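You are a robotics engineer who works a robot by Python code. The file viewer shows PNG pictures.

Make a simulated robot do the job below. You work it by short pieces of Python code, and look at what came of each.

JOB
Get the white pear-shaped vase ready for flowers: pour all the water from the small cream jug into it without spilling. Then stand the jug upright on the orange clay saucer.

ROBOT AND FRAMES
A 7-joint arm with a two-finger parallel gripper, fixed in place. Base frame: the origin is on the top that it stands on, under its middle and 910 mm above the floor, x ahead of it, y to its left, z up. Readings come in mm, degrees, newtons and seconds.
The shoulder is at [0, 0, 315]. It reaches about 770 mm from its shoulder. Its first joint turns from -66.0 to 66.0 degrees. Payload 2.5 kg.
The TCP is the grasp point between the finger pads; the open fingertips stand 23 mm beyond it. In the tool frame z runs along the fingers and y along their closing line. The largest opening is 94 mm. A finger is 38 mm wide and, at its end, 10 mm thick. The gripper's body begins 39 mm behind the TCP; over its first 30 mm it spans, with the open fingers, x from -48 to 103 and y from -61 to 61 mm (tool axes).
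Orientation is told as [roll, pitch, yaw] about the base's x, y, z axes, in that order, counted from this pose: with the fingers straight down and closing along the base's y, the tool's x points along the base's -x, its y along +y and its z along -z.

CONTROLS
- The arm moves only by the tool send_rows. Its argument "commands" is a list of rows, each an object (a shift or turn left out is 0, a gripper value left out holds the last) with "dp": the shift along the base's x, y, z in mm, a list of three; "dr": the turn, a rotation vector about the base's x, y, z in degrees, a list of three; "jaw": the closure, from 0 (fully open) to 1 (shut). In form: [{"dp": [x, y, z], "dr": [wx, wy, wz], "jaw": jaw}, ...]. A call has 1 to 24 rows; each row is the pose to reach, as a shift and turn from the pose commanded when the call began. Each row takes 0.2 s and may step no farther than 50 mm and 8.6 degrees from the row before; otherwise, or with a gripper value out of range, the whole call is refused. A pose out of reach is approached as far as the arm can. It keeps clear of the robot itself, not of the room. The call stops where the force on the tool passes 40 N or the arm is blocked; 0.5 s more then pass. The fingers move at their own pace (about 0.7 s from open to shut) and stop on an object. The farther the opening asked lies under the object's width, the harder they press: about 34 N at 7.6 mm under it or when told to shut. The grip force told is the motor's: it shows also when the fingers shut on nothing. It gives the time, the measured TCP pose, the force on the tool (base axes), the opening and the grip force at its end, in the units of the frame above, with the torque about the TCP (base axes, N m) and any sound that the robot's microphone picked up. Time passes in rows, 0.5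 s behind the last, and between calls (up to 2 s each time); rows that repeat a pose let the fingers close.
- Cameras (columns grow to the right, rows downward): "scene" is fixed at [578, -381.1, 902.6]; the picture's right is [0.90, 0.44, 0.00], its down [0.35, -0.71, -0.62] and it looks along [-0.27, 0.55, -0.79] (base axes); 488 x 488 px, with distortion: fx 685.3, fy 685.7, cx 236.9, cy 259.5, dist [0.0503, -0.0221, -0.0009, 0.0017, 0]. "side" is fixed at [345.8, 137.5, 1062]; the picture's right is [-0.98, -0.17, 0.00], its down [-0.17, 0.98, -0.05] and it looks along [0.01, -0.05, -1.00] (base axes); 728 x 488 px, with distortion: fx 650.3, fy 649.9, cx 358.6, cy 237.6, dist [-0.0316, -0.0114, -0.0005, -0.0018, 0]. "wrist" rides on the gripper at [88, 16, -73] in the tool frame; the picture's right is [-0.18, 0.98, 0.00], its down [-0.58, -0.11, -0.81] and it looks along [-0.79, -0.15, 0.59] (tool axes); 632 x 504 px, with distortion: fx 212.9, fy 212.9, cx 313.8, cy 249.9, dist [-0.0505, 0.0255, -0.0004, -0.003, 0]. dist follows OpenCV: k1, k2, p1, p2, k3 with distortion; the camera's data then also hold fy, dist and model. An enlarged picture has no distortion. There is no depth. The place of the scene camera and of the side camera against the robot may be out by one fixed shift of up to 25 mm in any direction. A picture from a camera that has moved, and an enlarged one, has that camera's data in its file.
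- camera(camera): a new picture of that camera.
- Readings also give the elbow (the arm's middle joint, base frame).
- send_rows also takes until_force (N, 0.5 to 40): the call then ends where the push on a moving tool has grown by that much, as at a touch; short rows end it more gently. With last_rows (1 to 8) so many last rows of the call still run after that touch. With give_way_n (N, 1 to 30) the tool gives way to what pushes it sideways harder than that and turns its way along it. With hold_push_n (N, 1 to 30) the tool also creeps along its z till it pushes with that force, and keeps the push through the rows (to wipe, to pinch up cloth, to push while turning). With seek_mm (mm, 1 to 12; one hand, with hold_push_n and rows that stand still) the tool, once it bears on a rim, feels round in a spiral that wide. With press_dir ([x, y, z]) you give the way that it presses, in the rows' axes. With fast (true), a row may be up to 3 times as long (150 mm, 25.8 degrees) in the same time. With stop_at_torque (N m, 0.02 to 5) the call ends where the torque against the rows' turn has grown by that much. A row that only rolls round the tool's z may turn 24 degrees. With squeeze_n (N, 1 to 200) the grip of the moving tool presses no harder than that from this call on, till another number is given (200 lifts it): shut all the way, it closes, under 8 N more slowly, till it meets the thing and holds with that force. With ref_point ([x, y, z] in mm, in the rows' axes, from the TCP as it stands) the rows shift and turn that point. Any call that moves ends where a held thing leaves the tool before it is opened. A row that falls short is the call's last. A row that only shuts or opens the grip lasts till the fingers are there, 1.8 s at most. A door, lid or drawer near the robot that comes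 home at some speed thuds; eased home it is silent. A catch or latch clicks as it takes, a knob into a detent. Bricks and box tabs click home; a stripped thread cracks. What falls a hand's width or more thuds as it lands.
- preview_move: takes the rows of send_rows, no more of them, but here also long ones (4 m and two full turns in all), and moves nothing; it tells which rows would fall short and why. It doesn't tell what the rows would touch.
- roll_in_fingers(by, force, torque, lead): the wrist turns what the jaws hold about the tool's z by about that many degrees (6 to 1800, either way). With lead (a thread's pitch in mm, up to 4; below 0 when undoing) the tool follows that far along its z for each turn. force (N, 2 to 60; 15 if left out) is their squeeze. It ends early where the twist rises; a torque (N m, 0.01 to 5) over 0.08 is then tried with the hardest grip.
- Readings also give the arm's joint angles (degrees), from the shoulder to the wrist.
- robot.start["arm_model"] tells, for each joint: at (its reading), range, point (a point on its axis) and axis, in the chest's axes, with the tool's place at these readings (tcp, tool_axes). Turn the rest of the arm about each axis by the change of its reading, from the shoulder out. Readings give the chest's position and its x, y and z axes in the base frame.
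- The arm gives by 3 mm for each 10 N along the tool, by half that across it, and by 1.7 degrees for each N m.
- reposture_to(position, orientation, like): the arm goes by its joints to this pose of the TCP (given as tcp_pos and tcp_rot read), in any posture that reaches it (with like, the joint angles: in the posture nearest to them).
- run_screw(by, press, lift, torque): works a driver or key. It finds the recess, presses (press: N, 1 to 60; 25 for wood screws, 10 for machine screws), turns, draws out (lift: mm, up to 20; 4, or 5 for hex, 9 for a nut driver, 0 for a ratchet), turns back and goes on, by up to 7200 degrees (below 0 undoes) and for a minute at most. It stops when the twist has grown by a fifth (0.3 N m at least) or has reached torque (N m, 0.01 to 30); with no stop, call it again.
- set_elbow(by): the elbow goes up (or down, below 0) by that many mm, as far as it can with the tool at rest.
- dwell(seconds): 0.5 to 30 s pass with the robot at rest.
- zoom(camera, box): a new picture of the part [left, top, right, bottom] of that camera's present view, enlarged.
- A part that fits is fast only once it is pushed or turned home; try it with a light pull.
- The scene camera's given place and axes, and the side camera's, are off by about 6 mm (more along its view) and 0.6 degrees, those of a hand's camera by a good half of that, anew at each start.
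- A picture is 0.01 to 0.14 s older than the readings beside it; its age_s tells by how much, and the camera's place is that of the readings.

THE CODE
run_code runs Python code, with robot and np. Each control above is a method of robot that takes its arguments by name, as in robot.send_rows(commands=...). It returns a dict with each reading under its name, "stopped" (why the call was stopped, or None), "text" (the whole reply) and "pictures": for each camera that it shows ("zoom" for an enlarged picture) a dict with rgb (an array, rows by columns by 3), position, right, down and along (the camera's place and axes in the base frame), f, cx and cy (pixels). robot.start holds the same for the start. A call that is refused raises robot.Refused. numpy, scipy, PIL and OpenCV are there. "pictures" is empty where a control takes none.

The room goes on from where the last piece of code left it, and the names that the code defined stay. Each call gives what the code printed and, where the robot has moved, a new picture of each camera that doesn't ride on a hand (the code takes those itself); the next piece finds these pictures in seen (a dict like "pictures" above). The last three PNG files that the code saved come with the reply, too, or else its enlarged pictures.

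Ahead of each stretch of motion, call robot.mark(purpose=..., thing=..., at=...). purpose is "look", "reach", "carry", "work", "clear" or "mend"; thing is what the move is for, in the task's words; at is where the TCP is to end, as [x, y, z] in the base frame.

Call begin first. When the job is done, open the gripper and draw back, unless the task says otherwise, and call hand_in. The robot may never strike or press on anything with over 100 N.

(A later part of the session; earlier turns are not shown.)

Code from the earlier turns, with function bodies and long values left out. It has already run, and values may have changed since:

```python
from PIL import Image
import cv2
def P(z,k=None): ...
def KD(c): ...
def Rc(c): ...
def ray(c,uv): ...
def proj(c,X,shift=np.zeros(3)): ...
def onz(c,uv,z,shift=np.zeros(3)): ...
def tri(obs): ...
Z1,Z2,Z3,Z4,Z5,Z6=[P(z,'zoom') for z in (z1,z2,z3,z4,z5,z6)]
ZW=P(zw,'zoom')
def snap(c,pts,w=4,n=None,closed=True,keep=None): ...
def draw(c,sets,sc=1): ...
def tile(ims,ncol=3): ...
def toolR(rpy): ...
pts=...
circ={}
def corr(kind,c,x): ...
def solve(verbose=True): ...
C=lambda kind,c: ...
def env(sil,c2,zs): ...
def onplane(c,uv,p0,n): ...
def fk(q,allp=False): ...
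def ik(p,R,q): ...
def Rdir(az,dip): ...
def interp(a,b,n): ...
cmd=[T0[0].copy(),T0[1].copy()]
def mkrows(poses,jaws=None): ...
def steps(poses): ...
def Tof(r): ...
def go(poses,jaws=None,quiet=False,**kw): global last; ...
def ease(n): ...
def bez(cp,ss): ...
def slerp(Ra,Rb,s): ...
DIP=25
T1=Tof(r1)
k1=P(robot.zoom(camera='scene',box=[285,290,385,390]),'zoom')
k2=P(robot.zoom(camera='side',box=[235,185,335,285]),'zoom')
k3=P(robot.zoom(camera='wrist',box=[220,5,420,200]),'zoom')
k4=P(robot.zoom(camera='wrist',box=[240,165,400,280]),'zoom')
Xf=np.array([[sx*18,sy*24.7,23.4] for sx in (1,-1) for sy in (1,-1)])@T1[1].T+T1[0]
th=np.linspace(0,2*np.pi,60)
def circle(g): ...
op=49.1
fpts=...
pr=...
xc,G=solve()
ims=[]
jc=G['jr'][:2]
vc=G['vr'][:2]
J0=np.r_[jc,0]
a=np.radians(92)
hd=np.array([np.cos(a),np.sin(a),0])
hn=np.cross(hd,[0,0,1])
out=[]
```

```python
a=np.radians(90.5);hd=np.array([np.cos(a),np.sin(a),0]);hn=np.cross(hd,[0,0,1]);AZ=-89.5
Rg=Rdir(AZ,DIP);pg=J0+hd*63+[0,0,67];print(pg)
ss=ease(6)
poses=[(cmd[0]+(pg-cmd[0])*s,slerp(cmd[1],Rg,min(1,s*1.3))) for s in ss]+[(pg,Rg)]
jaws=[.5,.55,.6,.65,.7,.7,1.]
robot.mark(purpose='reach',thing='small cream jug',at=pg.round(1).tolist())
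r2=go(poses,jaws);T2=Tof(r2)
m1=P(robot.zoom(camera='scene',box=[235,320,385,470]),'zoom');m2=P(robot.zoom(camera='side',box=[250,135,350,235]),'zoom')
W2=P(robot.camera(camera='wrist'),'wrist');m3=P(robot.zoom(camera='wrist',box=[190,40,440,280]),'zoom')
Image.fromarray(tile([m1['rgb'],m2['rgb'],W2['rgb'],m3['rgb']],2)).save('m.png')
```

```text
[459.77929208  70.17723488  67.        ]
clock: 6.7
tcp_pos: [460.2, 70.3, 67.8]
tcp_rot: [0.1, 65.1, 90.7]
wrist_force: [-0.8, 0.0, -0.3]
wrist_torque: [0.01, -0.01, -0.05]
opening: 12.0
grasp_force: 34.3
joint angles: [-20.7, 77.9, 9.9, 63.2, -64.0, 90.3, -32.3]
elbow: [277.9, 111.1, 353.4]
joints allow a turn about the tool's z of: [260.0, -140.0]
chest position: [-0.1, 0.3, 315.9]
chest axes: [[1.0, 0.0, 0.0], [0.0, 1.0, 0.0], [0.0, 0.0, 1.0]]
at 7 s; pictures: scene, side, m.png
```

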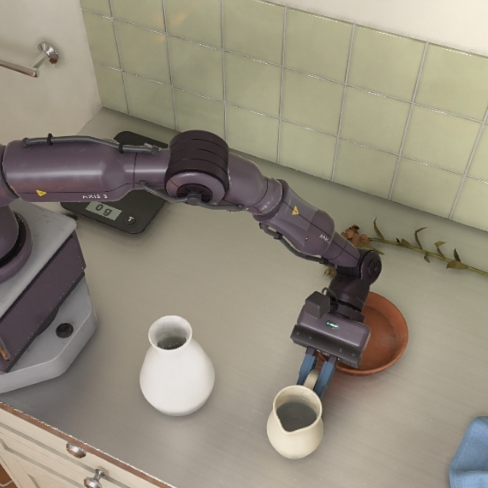

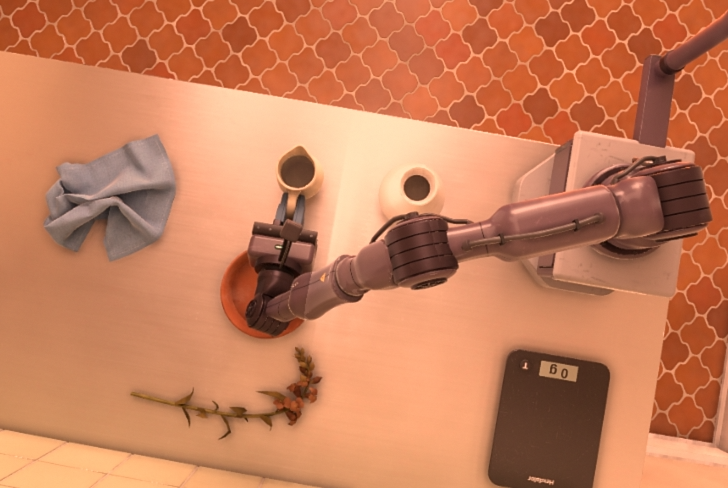

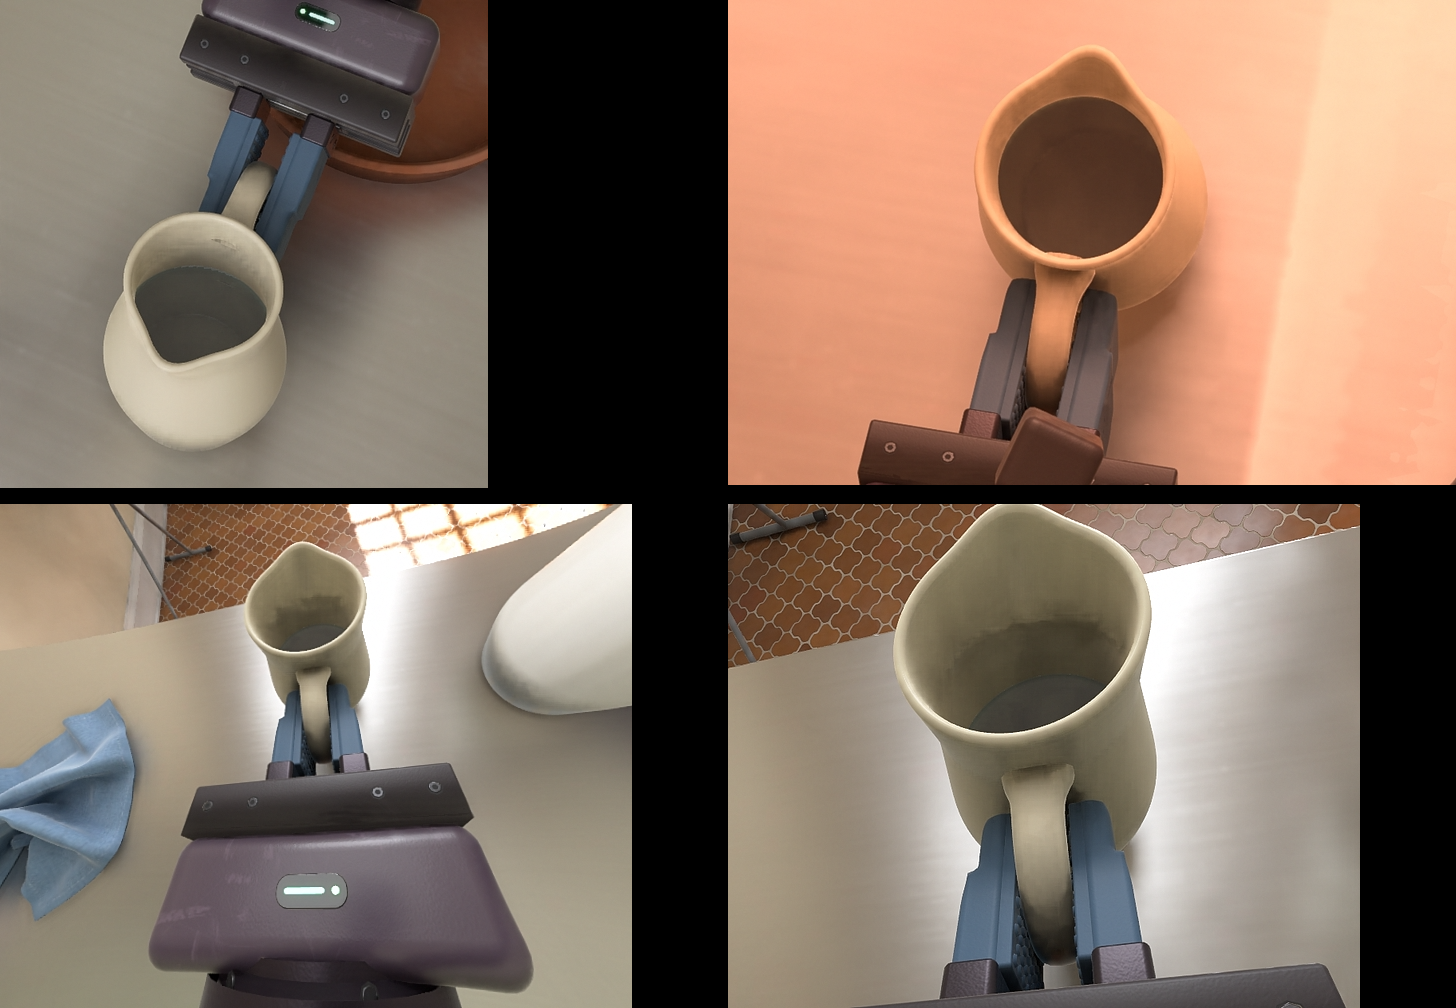

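```python
ref0=P(robot.zoom(camera='wrist',box=[200,20,420,200]),'zoom')
toT=lambda X: T2[1].T@(np.array(X)-T2[0])
lipT=toT(J0-hd*37+[0,0,99]);baseT=toT(J0);RjT=T2[1].T@np.c_[-hd,np.cross([0,0,1],-hd),[0,0,1]]
print(lipT,baseT)
pl=pg+[-6,10,45]
robot.mark(purpose='carry',thing='small cream jug',at=pl.round(1).tolist())
pp=bez([pg,pg+[0,0,25],pl],ease(6))
r3=go([(p,Rg) for p in pp]);T3=Tof(r3)
ref1=P(robot.zoom(camera='wrist',box=[200,20,420,200]),'zoom')
Image.fromarray(tile([ref0['rgb'],ref1['rgb']],2)).save('n.png')
# volume model
jz=np.array([0,10,20,30,36,45,55,65,75,82,90,99.5]);jr=np.array([27,31,34.5,36.7,37,36,33.6,31,29,28.7,29.5,31])
def jrad(z,phi): return np.interp(z,jz,jr)+7.5*np.clip((z-76)/23.5,0,1)**1.7*np.exp(-(phi/.42)**2)
g=np.mgrid[-40:40:1.,-40:40:1.,5:99:1.].reshape(3,-1).T+.5
ins=g[np.hypot(g[:,0],g[:,1])<jrad(g[:,2],np.arctan2(g[:,1],g[:,0]))-3]
print('vol',[(h,int((ins[:,2]<h).sum()/1000)) for h in (45,50,55,60,65,99)])
for t in range(30,125,5):
    up=np.array([-np.sin(np.radians(t)),0,np.cos(np.radians(t))])
    lv=max((np.c_[jrad(zz,0)-3,0*zz,zz]@up).max() for zz in [np.arange(70,99.5,.5)])
    print(t,int((ins@up<lv).sum()/1000),end='; ')
```

```text
[70.45261869  0.6356733  77.67544225] [-34.92296891   0.49234363  85.79732593]
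clock: 8.4
tcp_pos: [453.8, 79.4, 111.9]
tcp_rot: [0.3, 64.8, 90.7]
wrist_force: [-1.2, 0.3, -4.8]
wrist_torque: [0.21, 0.01, -0.01]
opening: 12.1
grasp_force: 34.1
joint angles: [-20.3, 70.5, 12.3, 69.1, -63.8, 92.9, -32.5]
elbow: [271.4, 106.3, 387.4]
joints allow a turn about the tool's z of: [260.0, -140.0]
chest position: [-0.1, 0.3, 315.9]
chest axes: [[1.0, 0.0, 0.0], [0.0, 1.0, 0.0], [0.0, 0.0, 1.0]]
vol [(45, 126), (50, 142), (55, 157), (60, 171), (65, 184), (99, 261)]
30 215; 35 205; 40 191; 45 173; 50 153; 55 128; 60 102; 65 79; 70 59; 75 43; 80 29; 85 17; 90 9; 95 4; 100 2; 105 3; 110 4; 115 6; 120 8;
at 8 s; pictures: scene, side, n.png
```

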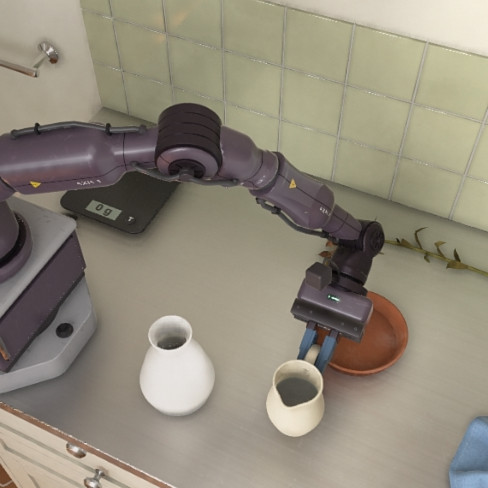

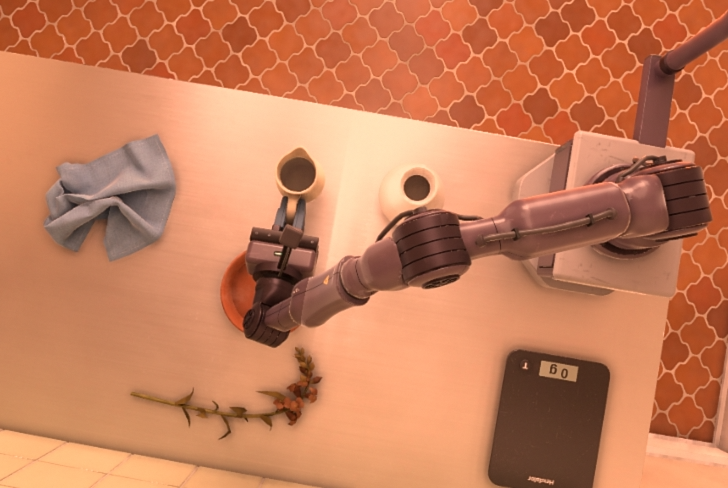

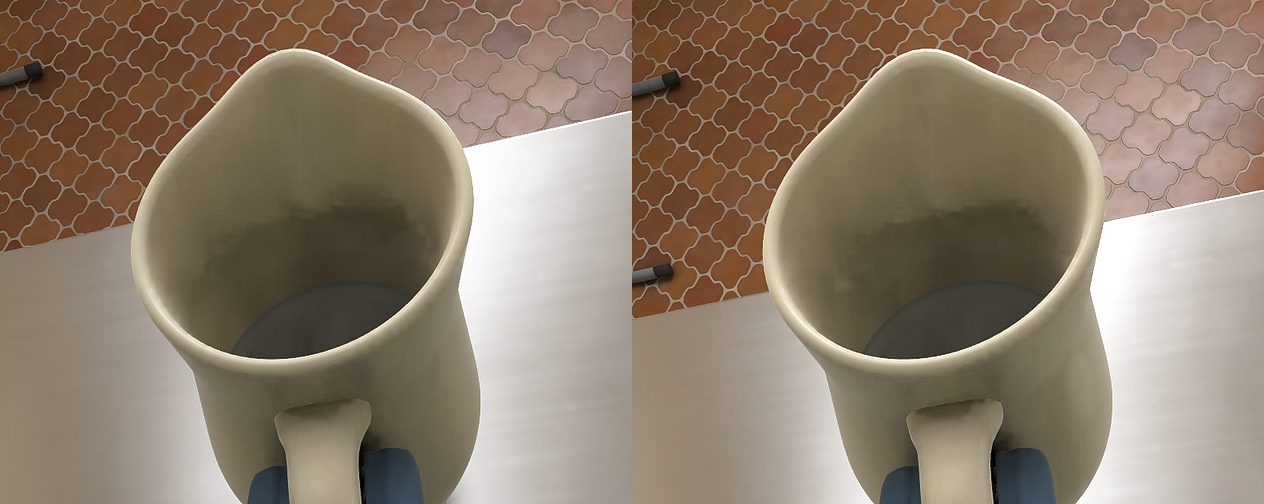

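```python
from scipy.spatial import cKDTree
vz=np.array([0,15,30,45,60,80,90,100,110,120,130,140,151.5]);vr_=np.array([44,50,52.5,50,46,41,36.5,32,27,24,23.5,25,27.7])
zz=np.arange(0,151.6,.5);vprof=cKDTree(np.r_[np.c_[np.interp(zz,vz,vr_),zz],np.c_[np.interp(zz,vz,vr_)-3,zz]])
ph,z_=np.meshgrid(np.linspace(-np.pi,np.pi,121),np.arange(0,100.1,1.));rr=jrad(z_,ph)
JP=np.c_[(rr*np.cos(ph)).ravel(),(rr*np.sin(ph)).ravel(),z_.ravel()]
JT=JP@RjT.T+baseT
# hull version of the front
rh=np.where(z_>36,np.maximum(rr,37+(jrad(99.5+0*z_,ph)-37)*(z_-36)/63.5),rr)
JH=np.c_[(rh*np.cos(ph)).ravel(),(rh*np.sin(ph)).ravel(),z_.ravel()]@RjT.T+baseT
hand=np.mgrid[-48:104:8.,-61:62:8.,-110:-38:8.].reshape(3,-1).T
def clr(T,Pn=JT):
    X=Pn@T[1].T+T[0];q=np.c_[np.linalg.norm(X[:,:2]-vc,axis=1),X[:,2]]
    return vprof.query(q)[0].min()
AZP=-90
def pour(t,back,h,az=None,side=0):
    az=AZP if az is None else az
    R=Rdir(az,DIP+t);f=np.array([np.cos(np.radians(az)),np.sin(np.radians(az)),0])
    return (np.r_[vc,151]-f*back+[0,0,h]+np.cross([0,0,1],f)*side-R@lipT,R)
for t in (30,35,40,45,50,60,70,80,90,105,120):
    print(t,[(b,h,int(round(clr(pour(t,b,h)))),int(round(clr(pour(t,b,h),JH)))) for b in (6,10) for h in (12,16,20,25,30)],round(clr(pour(t,6,14),hand)))
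```

```text
30 [(6, 12, 0, 0), (6, 16, 0, 0), (6, 20, 0, 0), (6, 25, 0, 0), (6, 30, 1, 0), (10, 12, 0, 0), (10, 16, 1, 0), (10, 20, 2, 0), (10, 25, 4, 0), (10, 30, 5, 0)] 122
35 [(6, 12, 0, 0), (6, 16, 0, 0), (6, 20, 1, 0), (6, 25, 3, 0), (6, 30, 4, 0), (10, 12, 0, 0), (10, 16, 2, 0), (10, 20, 4, 0), (10, 25, 6, 0), (10, 30, 8, 2)] 125
40 [(6, 12, 0, 0), (6, 16, 1, 0), (6, 20, 3, 0), (6, 25, 5, 0), (6, 30, 8, 2), (10, 12, 2, 0), (10, 16, 4, 0), (10, 20, 6, 0), (10, 25, 9, 1), (10, 30, 11, 5)] 127
45 [(6, 12, 1, 0), (6, 16, 3, 0), (6, 20, 5, 0), (6, 25, 8, 1), (6, 30, 11, 5), (10, 12, 4, 0), (10, 16, 6, 0), (10, 20, 9, 1), (10, 25, 11, 4), (10, 30, 14, 8)] 129
50 [(6, 12, 3, 0), (6, 16, 5, 0), (6, 20, 8, 0), (6, 25, 11, 4), (6, 30, 14, 8), (10, 12, 5, 0), (10, 16, 8, 0), (10, 20, 11, 3), (10, 25, 14, 7), (10, 30, 17, 11)] 131
60 [(6, 12, 7, 0), (6, 16, 10, 2), (6, 20, 13, 5), (6, 25, 17, 10), (6, 30, 20, 14), (10, 12, 9, 0), (10, 16, 13, 4), (10, 20, 16, 7), (10, 25, 19, 12), (10, 30, 23, 16)] 135
70 [(6, 12, 11, 3), (6, 16, 15, 6), (6, 20, 18, 10), (6, 25, 22, 15), (6, 30, 26, 20), (10, 12, 13, 4), (10, 16, 17, 8), (10, 20, 20, 11), (10, 25, 24, 16), (10, 30, 29, 21)] 135
80 [(6, 12, 15, 7), (6, 16, 19, 11), (6, 20, 23, 15), (6, 25, 28, 20), (6, 30, 32, 24), (10, 12, 15, 7), (10, 16, 19, 11), (10, 20, 23, 15), (10, 25, 27, 20), (10, 30, 32, 25)] 128
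90 [(6, 12, 19, 10), (6, 16, 22, 14), (6, 20, 26, 18), (6, 25, 30, 23), (6, 30, 34, 28), (10, 12, 17, 10), (10, 16, 20, 14), (10, 20, 23, 18), (10, 25, 28, 23), (10, 30, 32, 28)] 122
105 [(6, 12, 20, 15), (6, 16, 22, 19), (6, 20, 26, 23), (6, 25, 30, 27), (6, 30, 34, 32), (10, 12, 18, 14), (10, 16, 20, 18), (10, 20, 23, 21), (10, 25, 27, 26), (10, 30, 32, 31)] 113
120 [(6, 12, 19, 18), (6, 16, 22, 21), (6, 20, 25, 25), (6, 25, 29, 29), (6, 30, 33, 33), (10, 12, 18, 16), (10, 16, 20, 19), (10, 20, 23, 23), (10, 25, 27, 27), (10, 30, 31, 31)] 104
at 8 s; pictures: none, as the robot has not moved
```

```python
TT=[0,20,35,45,50,60,70,90,122];BB=[30,22,14,10,9,8,7,5,2];HH=[34,32,27,22.5,20.5,16.5,13.5,11,11]
def pourT(t): return pour(t,np.interp(t,TT,BB),np.interp(t,TT,HH))
Tp=pourT(35);print(Tp[0])
def ease5(n):
    s=np.linspace(0,1,n+1)[1:];return s**3*(10-15*s+6*s*s)
n=17;ss=ease(n)
pp=bez([cmd[0],cmd[0]+[-15,25,60],Tp[0]+[35,30,-5],Tp[0]],ss)
tl=35*np.clip((ss-.25)/.75,0,1)**1.3
poses=[(p,Rdir(AZ+(AZP-AZ)*s,DIP+t)) for p,s,t in zip(pp,ss,tl)]
print([int(clr(T)) for T in poses]);print(np.array([T[0]+T[1]@lipT for T in poses]).round());print(tl.round(),steps(poses))
print(robot.preview_move(commands=mkrows(poses+[pourT(t) for t in (50,65,80,95,110,122)]))['text'])
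```

```text
[281.02542798 120.4817103  210.0425969 ]
[91, 90, 89, 86, 80, 73, 64, 56, 45, 35, 28, 22, 19, 16, 13, 11, 10]
[[453. -19. 145.]
 [452. -17. 150.]
 [448. -13. 158.]
 [441.  -8. 168.]
 [432.  -2. 178.]
 [419.   4. 186.]
 [405.   9. 191.]
 [390.  13. 194.]
 [373.  17. 195.]
 [356.  21. 194.]
 [339.  24. 193.]
 [323.  26. 190.]
 [308.  27. 187.]
 [296.  26. 184.]
 [287.  24. 181.]
 [282.  22. 179.]
 [280.  21. 178.]]
[ 0.  0.  0.  0.  0.  1.  3.  7. 10. 15. 19. 23. 27. 30. 33. 34. 35.] (np.float64(19.15455807304188), np.float64(4.2507068946808095))
every row is in reach
at 8 s; pictures: scene, side
```

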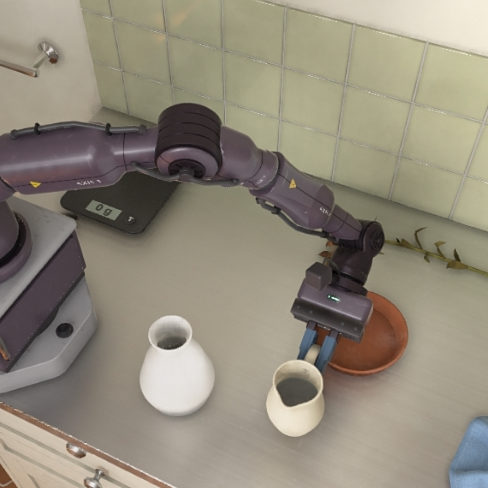

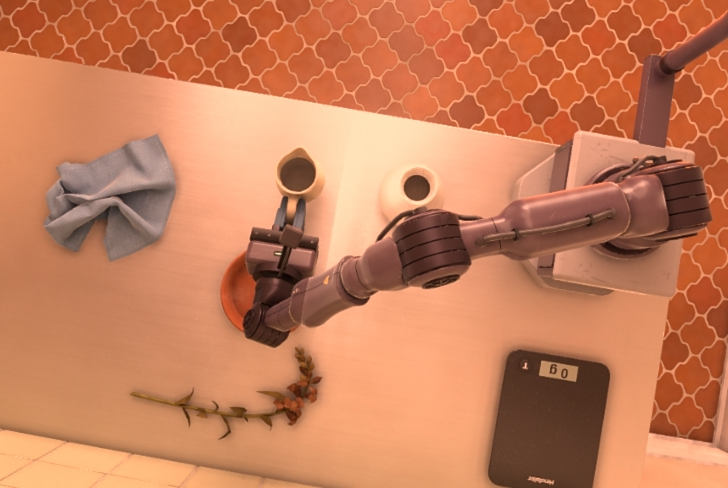

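```python
lv=[(z,round(float(np.linalg.norm(onz(C('w',ref0),[(335,282)],z)[0,:2]-jc)),1)) for z in (45,50,55,60,65)];print(lv)
assert lv[-1][1]<27
robot.mark(purpose='carry',thing='small cream jug',at=Tp[0].round(1).tolist())
r4=go(poses);T4=Tof(r4);print('lip',T4[0]+T4[1]@lipT,'vase',G['vr'])
def views(T=None):
    a=P(robot.zoom(camera='scene',box=[115,250,245,380]),'zoom');b=P(robot.zoom(camera='side',box=[362,145,472,255]),'zoom')
    c=P(robot.camera(camera='wrist'),'wrist');d=P(robot.zoom(camera='wrist',box=[200,0,420,180]),'zoom')
    return [('scene',a),('side',b),('w',c),('w',d)]
def show(vs,T,fn):
    Image.fromarray(tile([draw(c,[proj(C(k,c),circle(G['vr'])),proj(C(k,c),G['vr'][:3]),proj(C(k,c),T[0]+T[1]@lipT)]) for k,c in vs],2)).save(fn)
v4=views();show(v4,T4,'p4.png')
```

```text
[(45, 36.7), (50, 32.0), (55, 27.2), (60, 22.5), (65, 17.9)]
clock: 12.3
tcp_pos: [281.6, 121.6, 209.9]
tcp_rot: [0.2, 30.2, 90.3]
wrist_force: [-0.3, 0.2, -3.3]
wrist_torque: [0.12, -0.04, -0.02]
opening: 12.1
grasp_force: 34.5
joint angles: [-8.6, 26.9, 32.4, 119.2, -40.2, 66.4, -23.5]
elbow: [155.3, 38.2, 571.5]
joints allow a turn about the tool's z of: [210.0, -170.0]
chest position: [-0.1, 0.3, 315.9]
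chest axes: [[1.0, 0.0, 0.0], [0.0, 1.0, 0.0], [0.0, 0.0, 1.0]]
lip [281.21659921  21.63525655 178.20847177] vase [280.38975468   6.63023162 150.54733037  27.19656682]
at 12 s; pictures: scene, side, p4.png
```

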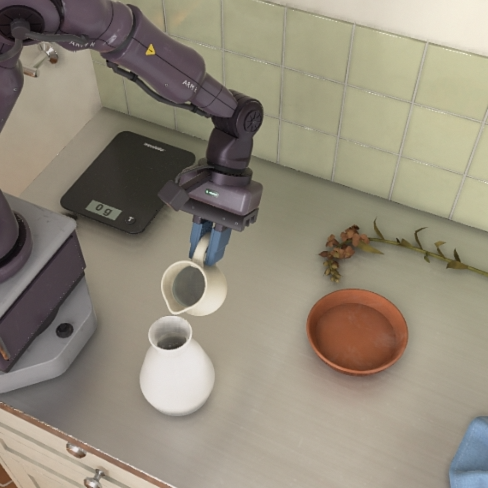

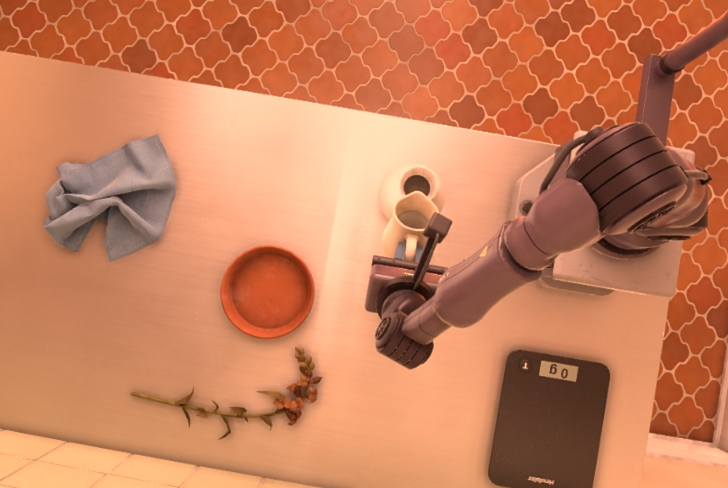

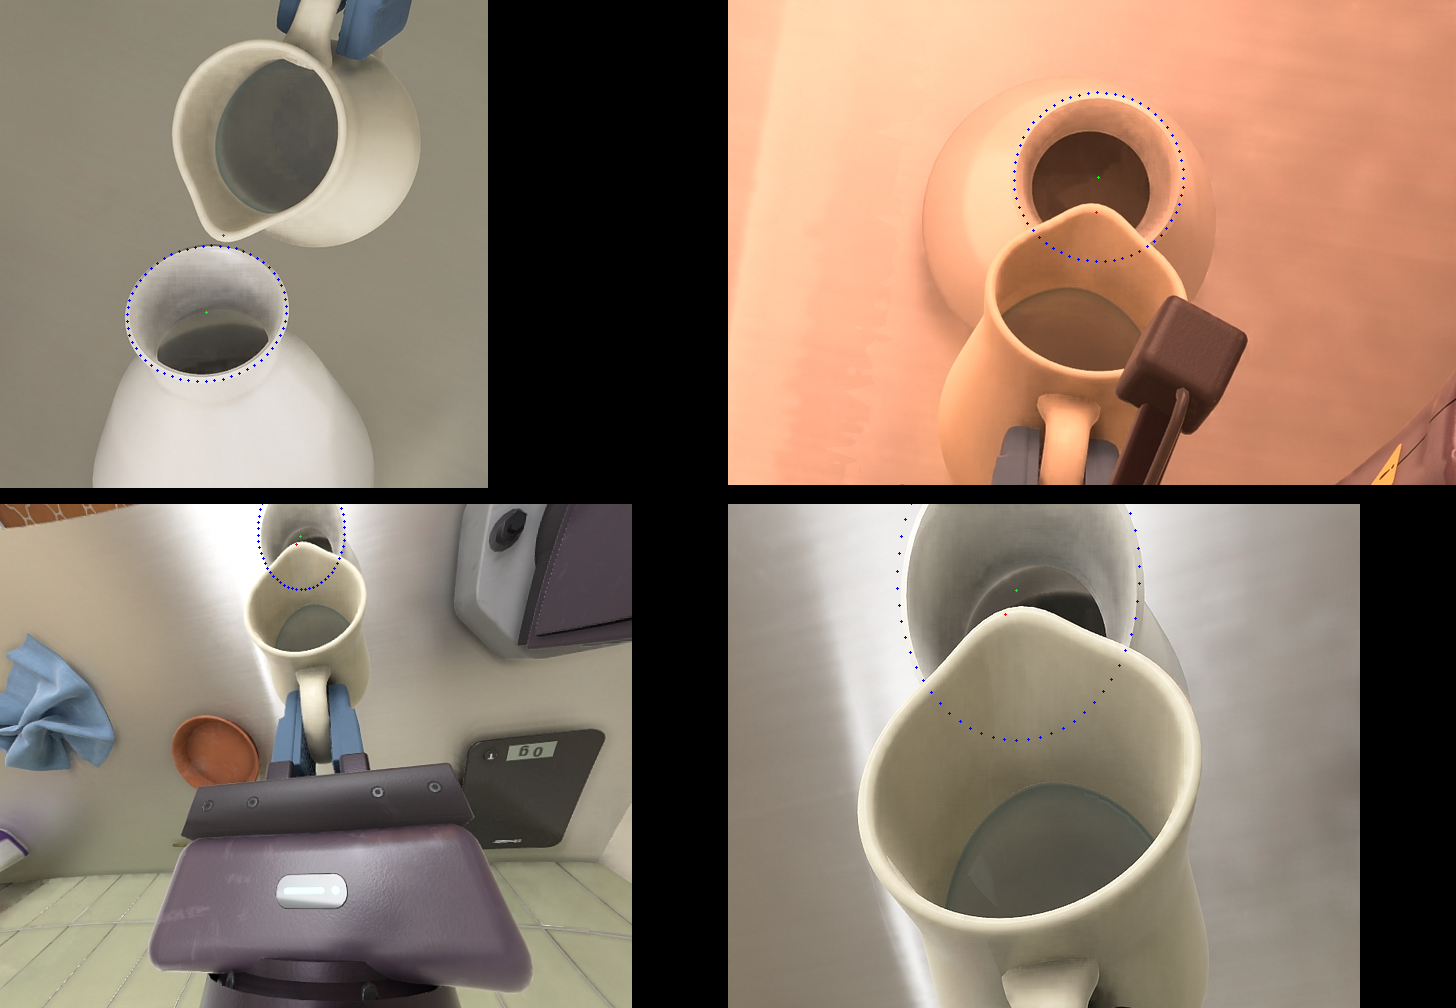

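```python
TT=[0,20,35,45,50,60,70,90,122];BB=[30,22,14,11,10,9.5,8.5,5.5,2];HH=[34,32,27,21.5,19,15.5,13,11,11]
def pourT(t): return pour(t,np.interp(t,TT,BB),np.interp(t,TT,HH),side=-.5)
t1=np.r_[36.5,39.5,42.5,45.5,47.5,np.linspace(49,66,19)]
t2=66+np.cumsum(np.linspace(1.0,2.0,24))
t3=np.r_[t2[-1]+np.cumsum([2.2,2.5,2.5,2.5,2.5,2.5,2,1.3])];t3=np.r_[t3,[t3[-1]]*5]
print(t2[-1],t3[-1],min(clr(pourT(t)) for t in np.r_[t1,t2,t3]))
segs=[[pourT(t) for t in ts] for ts in (t1,t2,t3)]
robot.mark(purpose='work',thing='small cream jug',at=segs[-1][-1][0].round(1).tolist())
rs=[];ws=[]
for sg in segs:
    r=go(sg,quiet=True);rs.append(r)
    ws.append(P(robot.camera(camera='wrist'),'wrist'))
    if r['stopped']: break
for r in rs: print(r['text'],list(r['pictures']));T=Tof(r);print('lip',T[0]+T[1]@lipT)
Image.fromarray(tile([cv2.resize(w['rgb'][0:220,190:430],None,fx=2.5,fy=2.5,interpolation=cv2.INTER_CUBIC) for w in ws])).save('ws.png')
v5=views();show(v5,T,'p5.png')
```

```text
102.0 120.0 10.360409968291908
clock: 17.5
tcp_pos: [281.0, 84.8, 244.6]
tcp_rot: [0.2, -1.1, 90.2]
wrist_force: [0.5, 0.9, -3.0]
wrist_torque: [0.02, 0.03, -0.01]
opening: 12.1
grasp_force: 33.8
joint angles: [20.4, 8.4, 38.6, 128.7, -6.0, 44.6, -68.0]
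elbow: [66.9, -7.3, 609.0]
joints allow a turn about the tool's z of: [240.0, -160.0]
chest position: [-0.1, 0.3, 315.9]
chest axes: [[1.0, 0.0, 0.0], [0.0, 1.0, 0.0], [0.0, 0.0, 1.0]] []
lip [280.33387344  15.84873773 165.58905394]
clock: 22.9
tcp_pos: [280.4, 20.0, 266.9]
tcp_rot: [0.1, -37.3, 90.0]
wrist_force: [-0.1, 0.2, -2.1]
wrist_torque: [-0.07, 0.01, 0.0]
opening: 12.1
grasp_force: 34.5
joint angles: [45.4, 9.8, 30.7, 129.6, 36.8, 58.5, -129.0]
elbow: [61.5, -43.3, 606.2]
joints allow a turn about the tool's z of: [300.0, -40.0]
chest position: [-0.1, 0.3, 315.9]
chest axes: [[1.0, 0.0, 0.0], [0.0, 1.0, 0.0], [0.0, 0.0, 1.0]] []
lip [279.62875852  11.02648315 162.41875253]
clock: 25.8
tcp_pos: [279.9, -14.3, 264.7]
tcp_rot: [-0.4, -55.1, 90.5]
wrist_force: [-0.2, -0.3, -2.7]
mean force: [0.25, -0.01, -2.09]
wrist_torque: [-0.12, 0.01, 0.02]
opening: 12.1
grasp_force: 34.3
joint angles: [53.4, 20.8, 27.4, 125.6, 41.4, 70.5, -142.4]
elbow: [87.6, -94.6, 587.6]
joints allow a turn about the tool's z of: [320.0, -30.0]
chest position: [-0.1, 0.3, 315.9]
chest axes: [[1.0, 0.0, 0.0], [0.0, 1.0, 0.0], [0.0, 0.0, 1.0]] []
lip [279.60242976   9.09686595 162.47501281]
at 26 s; pictures: scene, side, ws.png, p5.png
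```

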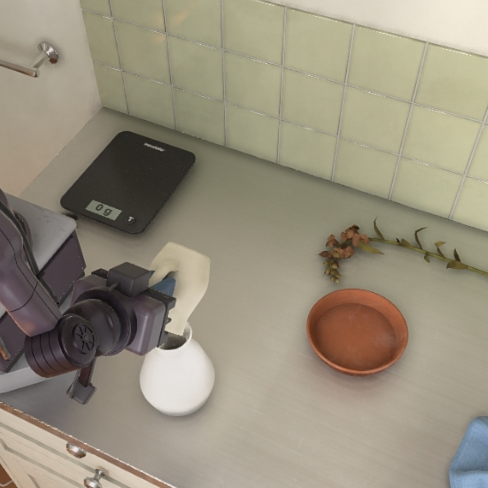

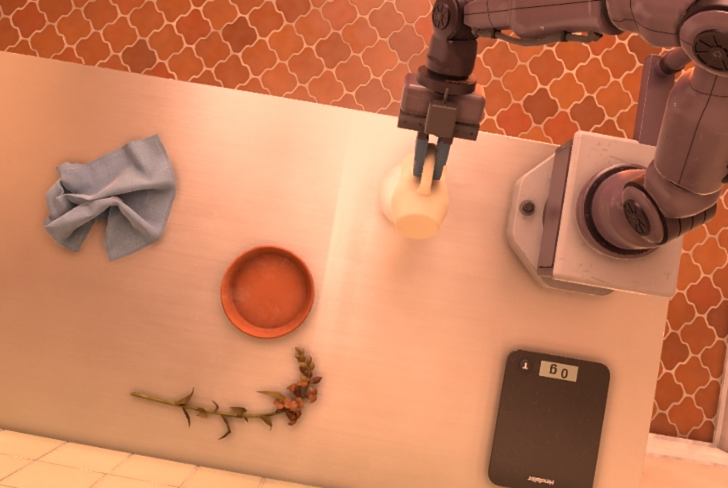

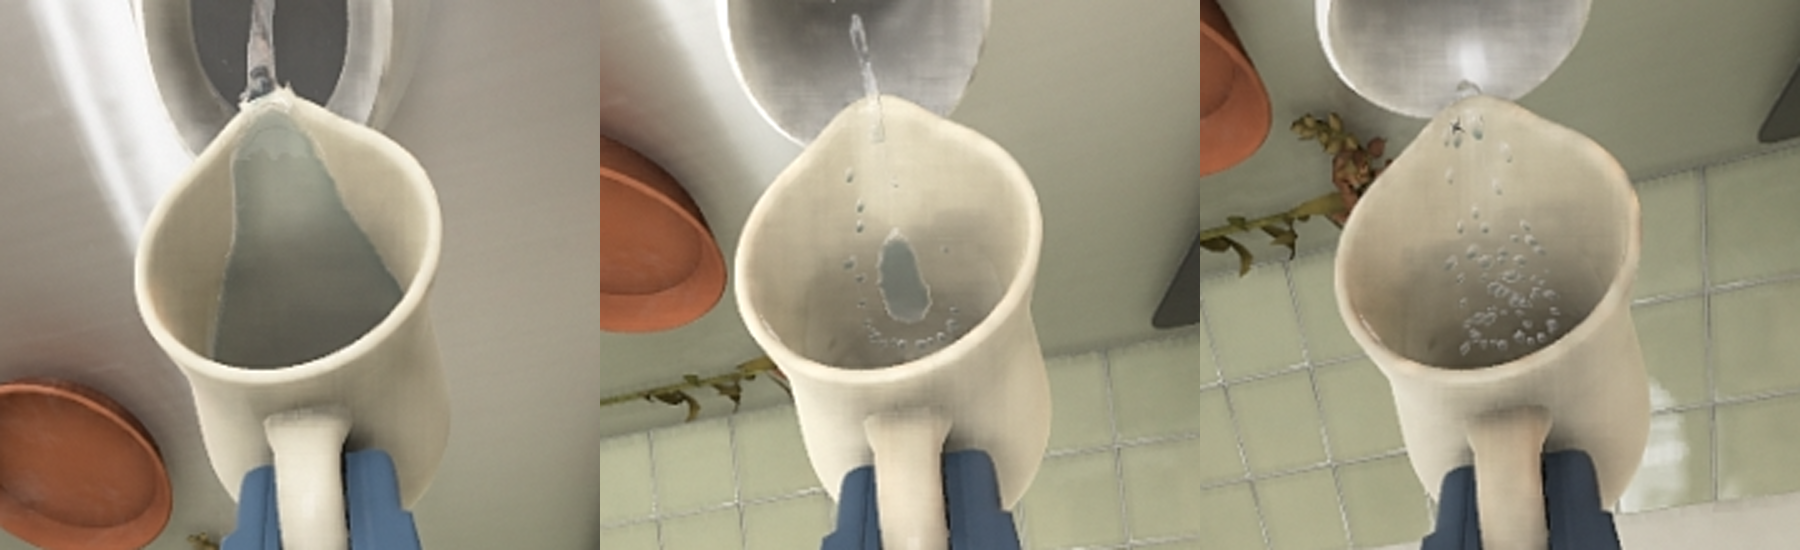

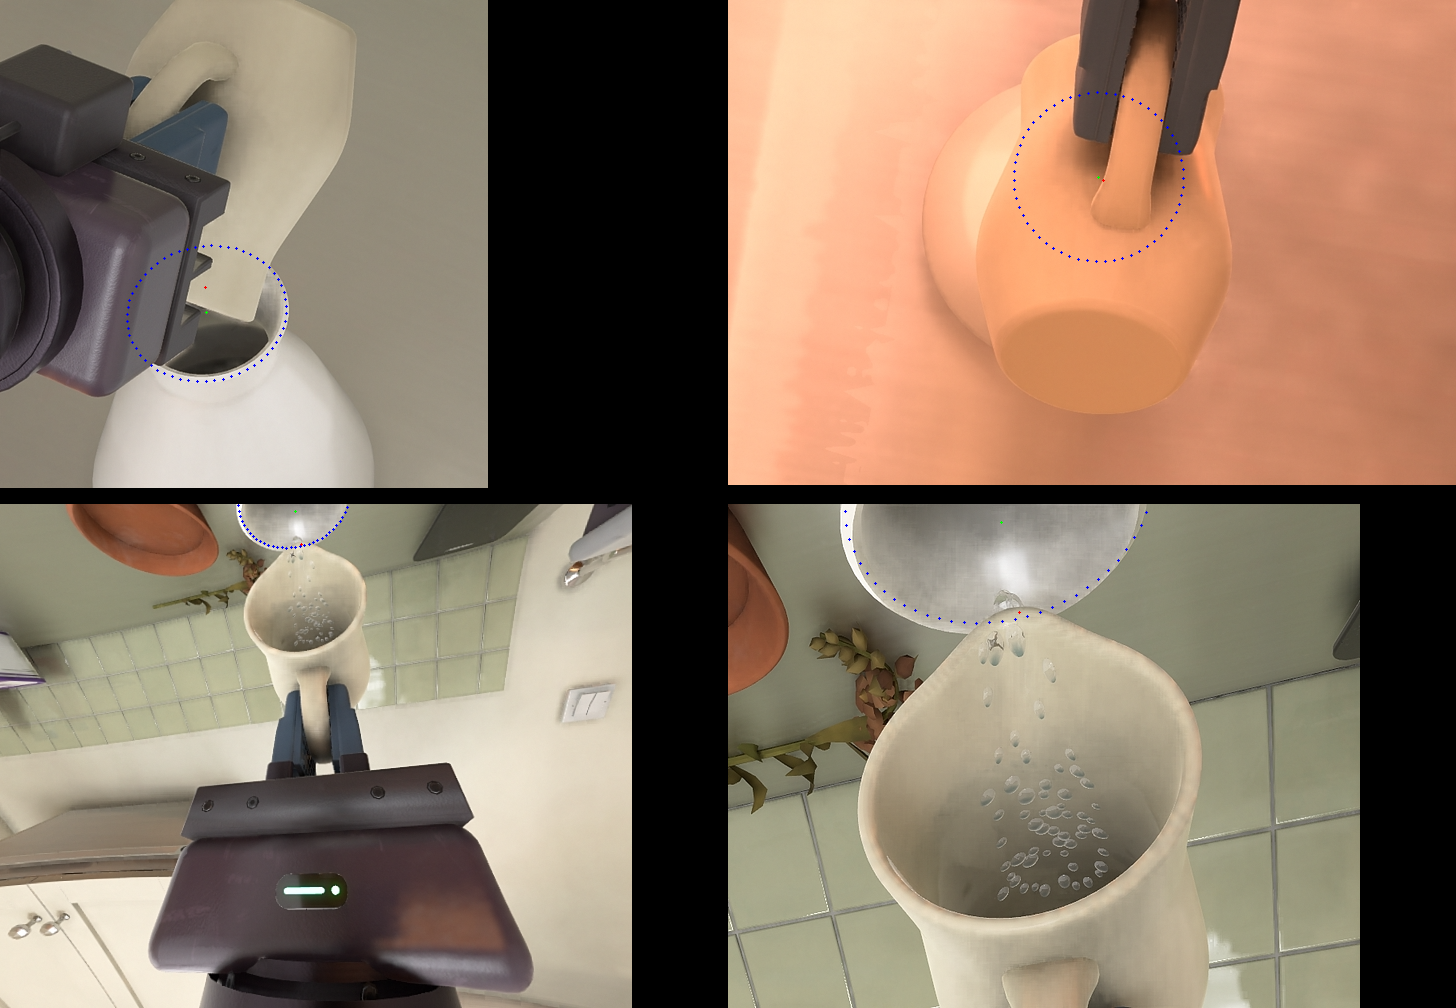

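```python
d=robot.zoom(camera='wrist',box=[200,0,420,180]);Image.fromarray(P(d,'zoom')['rgb']).save('d.png')
AZS=-35;Rs=Rdir(AZS,DIP);sc=np.r_[G['sf'][:2],0]
pset=sc+[0,0,6.5]-Rs@baseT;pab=pset+[0,0,9];print(pset)
# tip back about the spout, then flow on to the saucer
n=24
tb=np.array([118,113,106,98.5,91,83.5,76,68.5,61,53.5,46,38.5,31.5,24.5,18,12,7,3,1,0,0,0,0,0.])
u=np.clip((np.arange(1,n+1)-5)/(n-5),0,1);s=u*u*(3-2*u)
l0=np.r_[vc,151]+[0,4,12];l1=pab+Rs@lipT
lp=bez([l0,l0+[5,30,55],l1+[-40,-10,120],l1+[0,0,50],l1],s)
lc=cmd[0]+cmd[1]@lipT
for i in range(5): lp[i]=lc+(l0-lc)*(i+1)/5
ua=np.clip((np.arange(1,n+1)-9)/13,0,1);az=AZP+(AZS-AZP)*ua*ua*(3-2*ua)
poses=[(l-Rdir(a_,DIP+t)@lipT,Rdir(a_,DIP+t)) for l,a_,t in zip(lp,az,tb)]
print(steps(poses));print([int(clr(T)) for T in poses])
print(np.array([np.r_[T[0],T[0]+T[1]@baseT,(JT@T[1].T+T[0])[:,2].min()] for T in poses]).round())
print(robot.preview_move(commands=mkrows(poses))['text'])
```

```text
[428.58673116 233.42509281  74.41047541]
(np.float64(24.977524328723298), np.float64(9.045678511221581))
[18, 19, 19, 19, 19, 18, 22, 27, 35, 46, 62, 81, 100, 115, 131, 146, 159, 170, 179, 185, 187, 187, 187, 187]
[[281. -10. 265. 280.  79. 241. 160.]
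 [281.  -1. 267. 280.  86. 235. 161.]
 [281.  12. 267. 280.  95. 226. 161.]
 [281.  26. 266. 280. 103. 214. 161.]
 [281.  40. 264. 281. 109. 202. 161.]
 [281.  54. 261. 281. 115. 191. 158.]
 [284.  71. 261. 283. 121. 184. 155.]
 [289.  89. 261. 289. 129. 178. 152.]
 [299. 110. 260. 299. 139. 172. 148.]
 [311. 131. 256. 310. 148. 165. 143.]
 [323. 152. 250. 323. 157. 158. 138.]
 [335. 171. 242. 336. 164. 149. 133.]
 [347. 189. 232. 350. 171. 141. 127.]
 [358. 204. 219. 367. 176. 131. 120.]
 [370. 216. 205. 385. 180. 121. 112.]
 [382. 224. 189. 406. 183. 109. 104.]
 [394. 230. 172. 426. 186.  97.  94.]
 [406. 233. 154. 446. 189.  83.  82.]
 [416. 234. 137. 461. 192.  68.  68.]
 [423. 234. 121. 472. 195.  53.  53.]
 [426. 234. 106. 477. 196.  38.  38.]
 [428. 233.  94. 479. 197.  26.  26.]
 [429. 233.  86. 480. 197.  18.  18.]
 [429. 233.  83. 480. 197.  16.  15.]]
every row is in reach
at 26 s; pictures: scene, side, d.png
```

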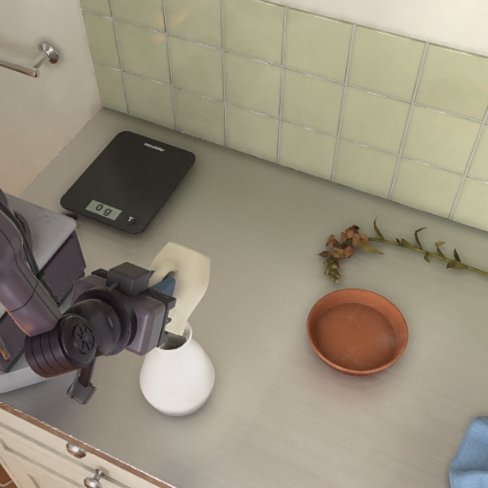

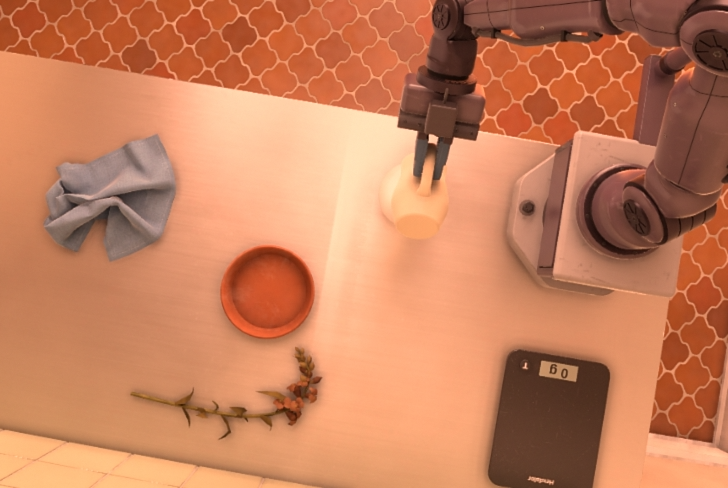

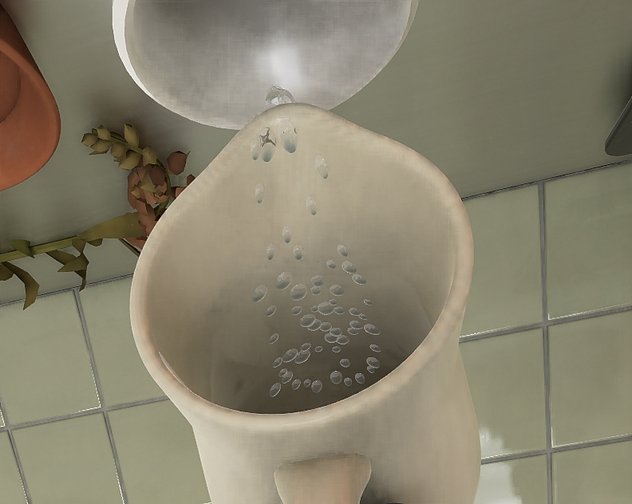

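```python
r=robot.dwell(seconds=1.5);print(r['text'])
d=robot.zoom(camera='wrist',box=[200,0,420,180]);Image.fromarray(P(d,'zoom')['rgb']).save('d2.png')
```

```text
clock: 27.3
tcp_pos: [279.8, -14.3, 264.7]
tcp_rot: [-0.4, -55.1, 90.5]
wrist_force: [0.7, 0.4, -3.0]
mean force: [0.11, 0.0, -2.37]
wrist_torque: [-0.07, 0.01, 0.0]
opening: 12.1
grasp_force: 34.3
joint angles: [53.4, 20.8, 27.4, 125.6, 41.4, 70.5, -142.4]
elbow: [87.6, -94.6, 587.6]
chest position: [-0.1, 0.3, 315.9]
chest axes: [[1.0, 0.0, 0.0], [0.0, 1.0, 0.0], [0.0, 0.0, 1.0]]
at 27 s; pictures: scene, side, d2.png
```

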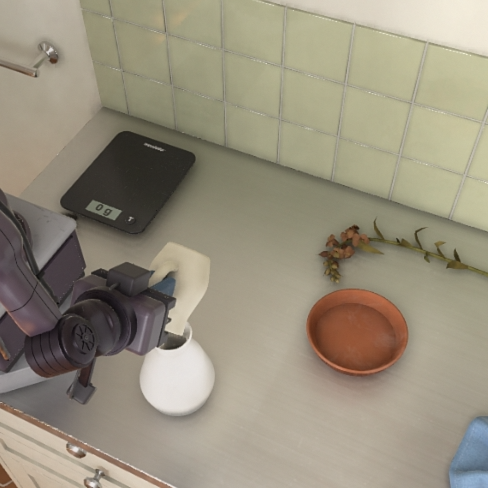

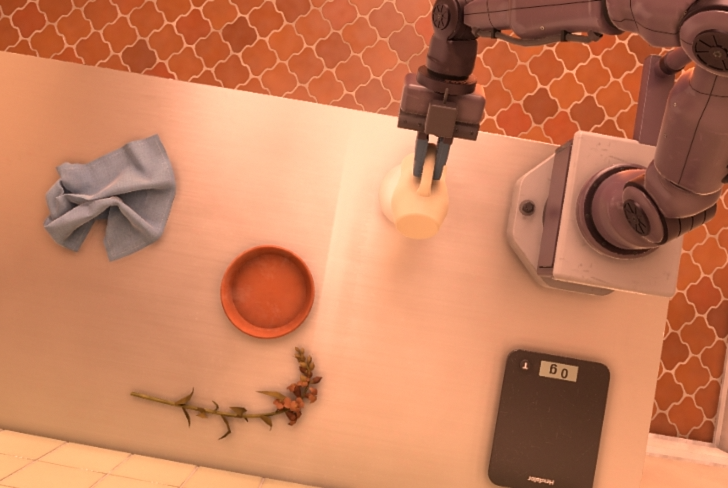

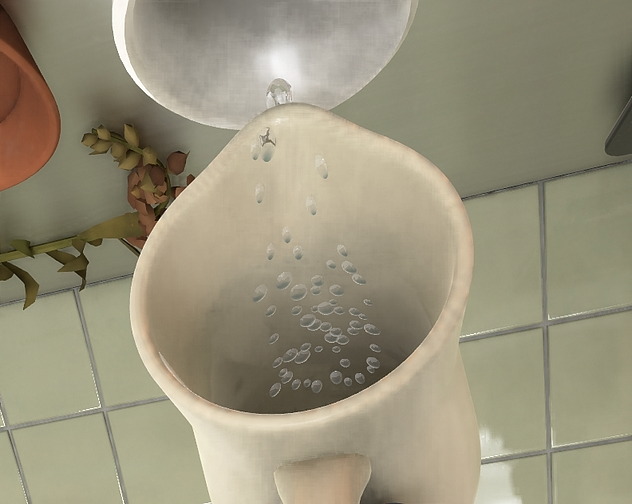

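```python
tb=np.array([118,113,106,98,90,82,74,66,58,50,42,34.5,27.5,21,15.5,10.5,6.5,3.3,1.2,0,0,0,0,0.])
ua=np.clip((np.arange(1,n+1)-9)/14,0,1);az=AZP+(AZS-AZP)*ua*ua*(3-2*ua)
poses=[(l-Rdir(a_,DIP+t)@lipT,Rdir(a_,DIP+t)) for l,a_,t in zip(lp,az,tb)]
print(steps(poses),min(clr(T) for T in poses));assert steps(poses)[1]<8.5 and min(clr(T) for T in poses)>12
robot.mark(purpose='carry',thing='small cream jug',at=pset.round(1).tolist())
r6=go(poses);T6=Tof(r6);print('base',T6[0]+T6[1]@baseT)
def sviews(fn):
    a=P(robot.zoom(camera='scene',box=[285,235,435,385]),'zoom');b=P(robot.zoom(camera='side',box=[207,232,347,362]),'zoom')
    c=P(robot.camera(camera='wrist'),'wrist');d=P(robot.zoom(camera='wrist',box=[200,20,420,200]),'zoom')
    Image.fromarray(tile([x['rgb'] for x in (a,b,c,d)],2)).save(fn);return a,b,c,d
v6=sviews('s6.png')
```

```text
(np.float64(25.273857815993352), np.float64(8.308512295458723)) 18.287389533090398
clock: 32.5
tcp_pos: [428.9, 233.4, 83.3]
tcp_rot: [-0.7, 65.0, 144.6]
wrist_force: [-0.3, 0.6, -2.1]
wrist_torque: [0.05, 0.12, 0.01]
opening: 12.1
grasp_force: 34.6
joint angles: [-37.2, 66.7, 13.1, 88.5, -95.0, 73.0, -28.5]
elbow: [225.3, 181.8, 409.0]
joints allow a turn about the tool's z of: [200.0, -140.0]
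chest position: [-0.1, 0.3, 315.9]
chest axes: [[1.0, 0.0, 0.0], [0.0, 1.0, 0.0], [0.0, 0.0, 1.0]]
base [480.57453032 197.35877611  15.38968861]
at 33 s; pictures: scene, side, s6.png
```

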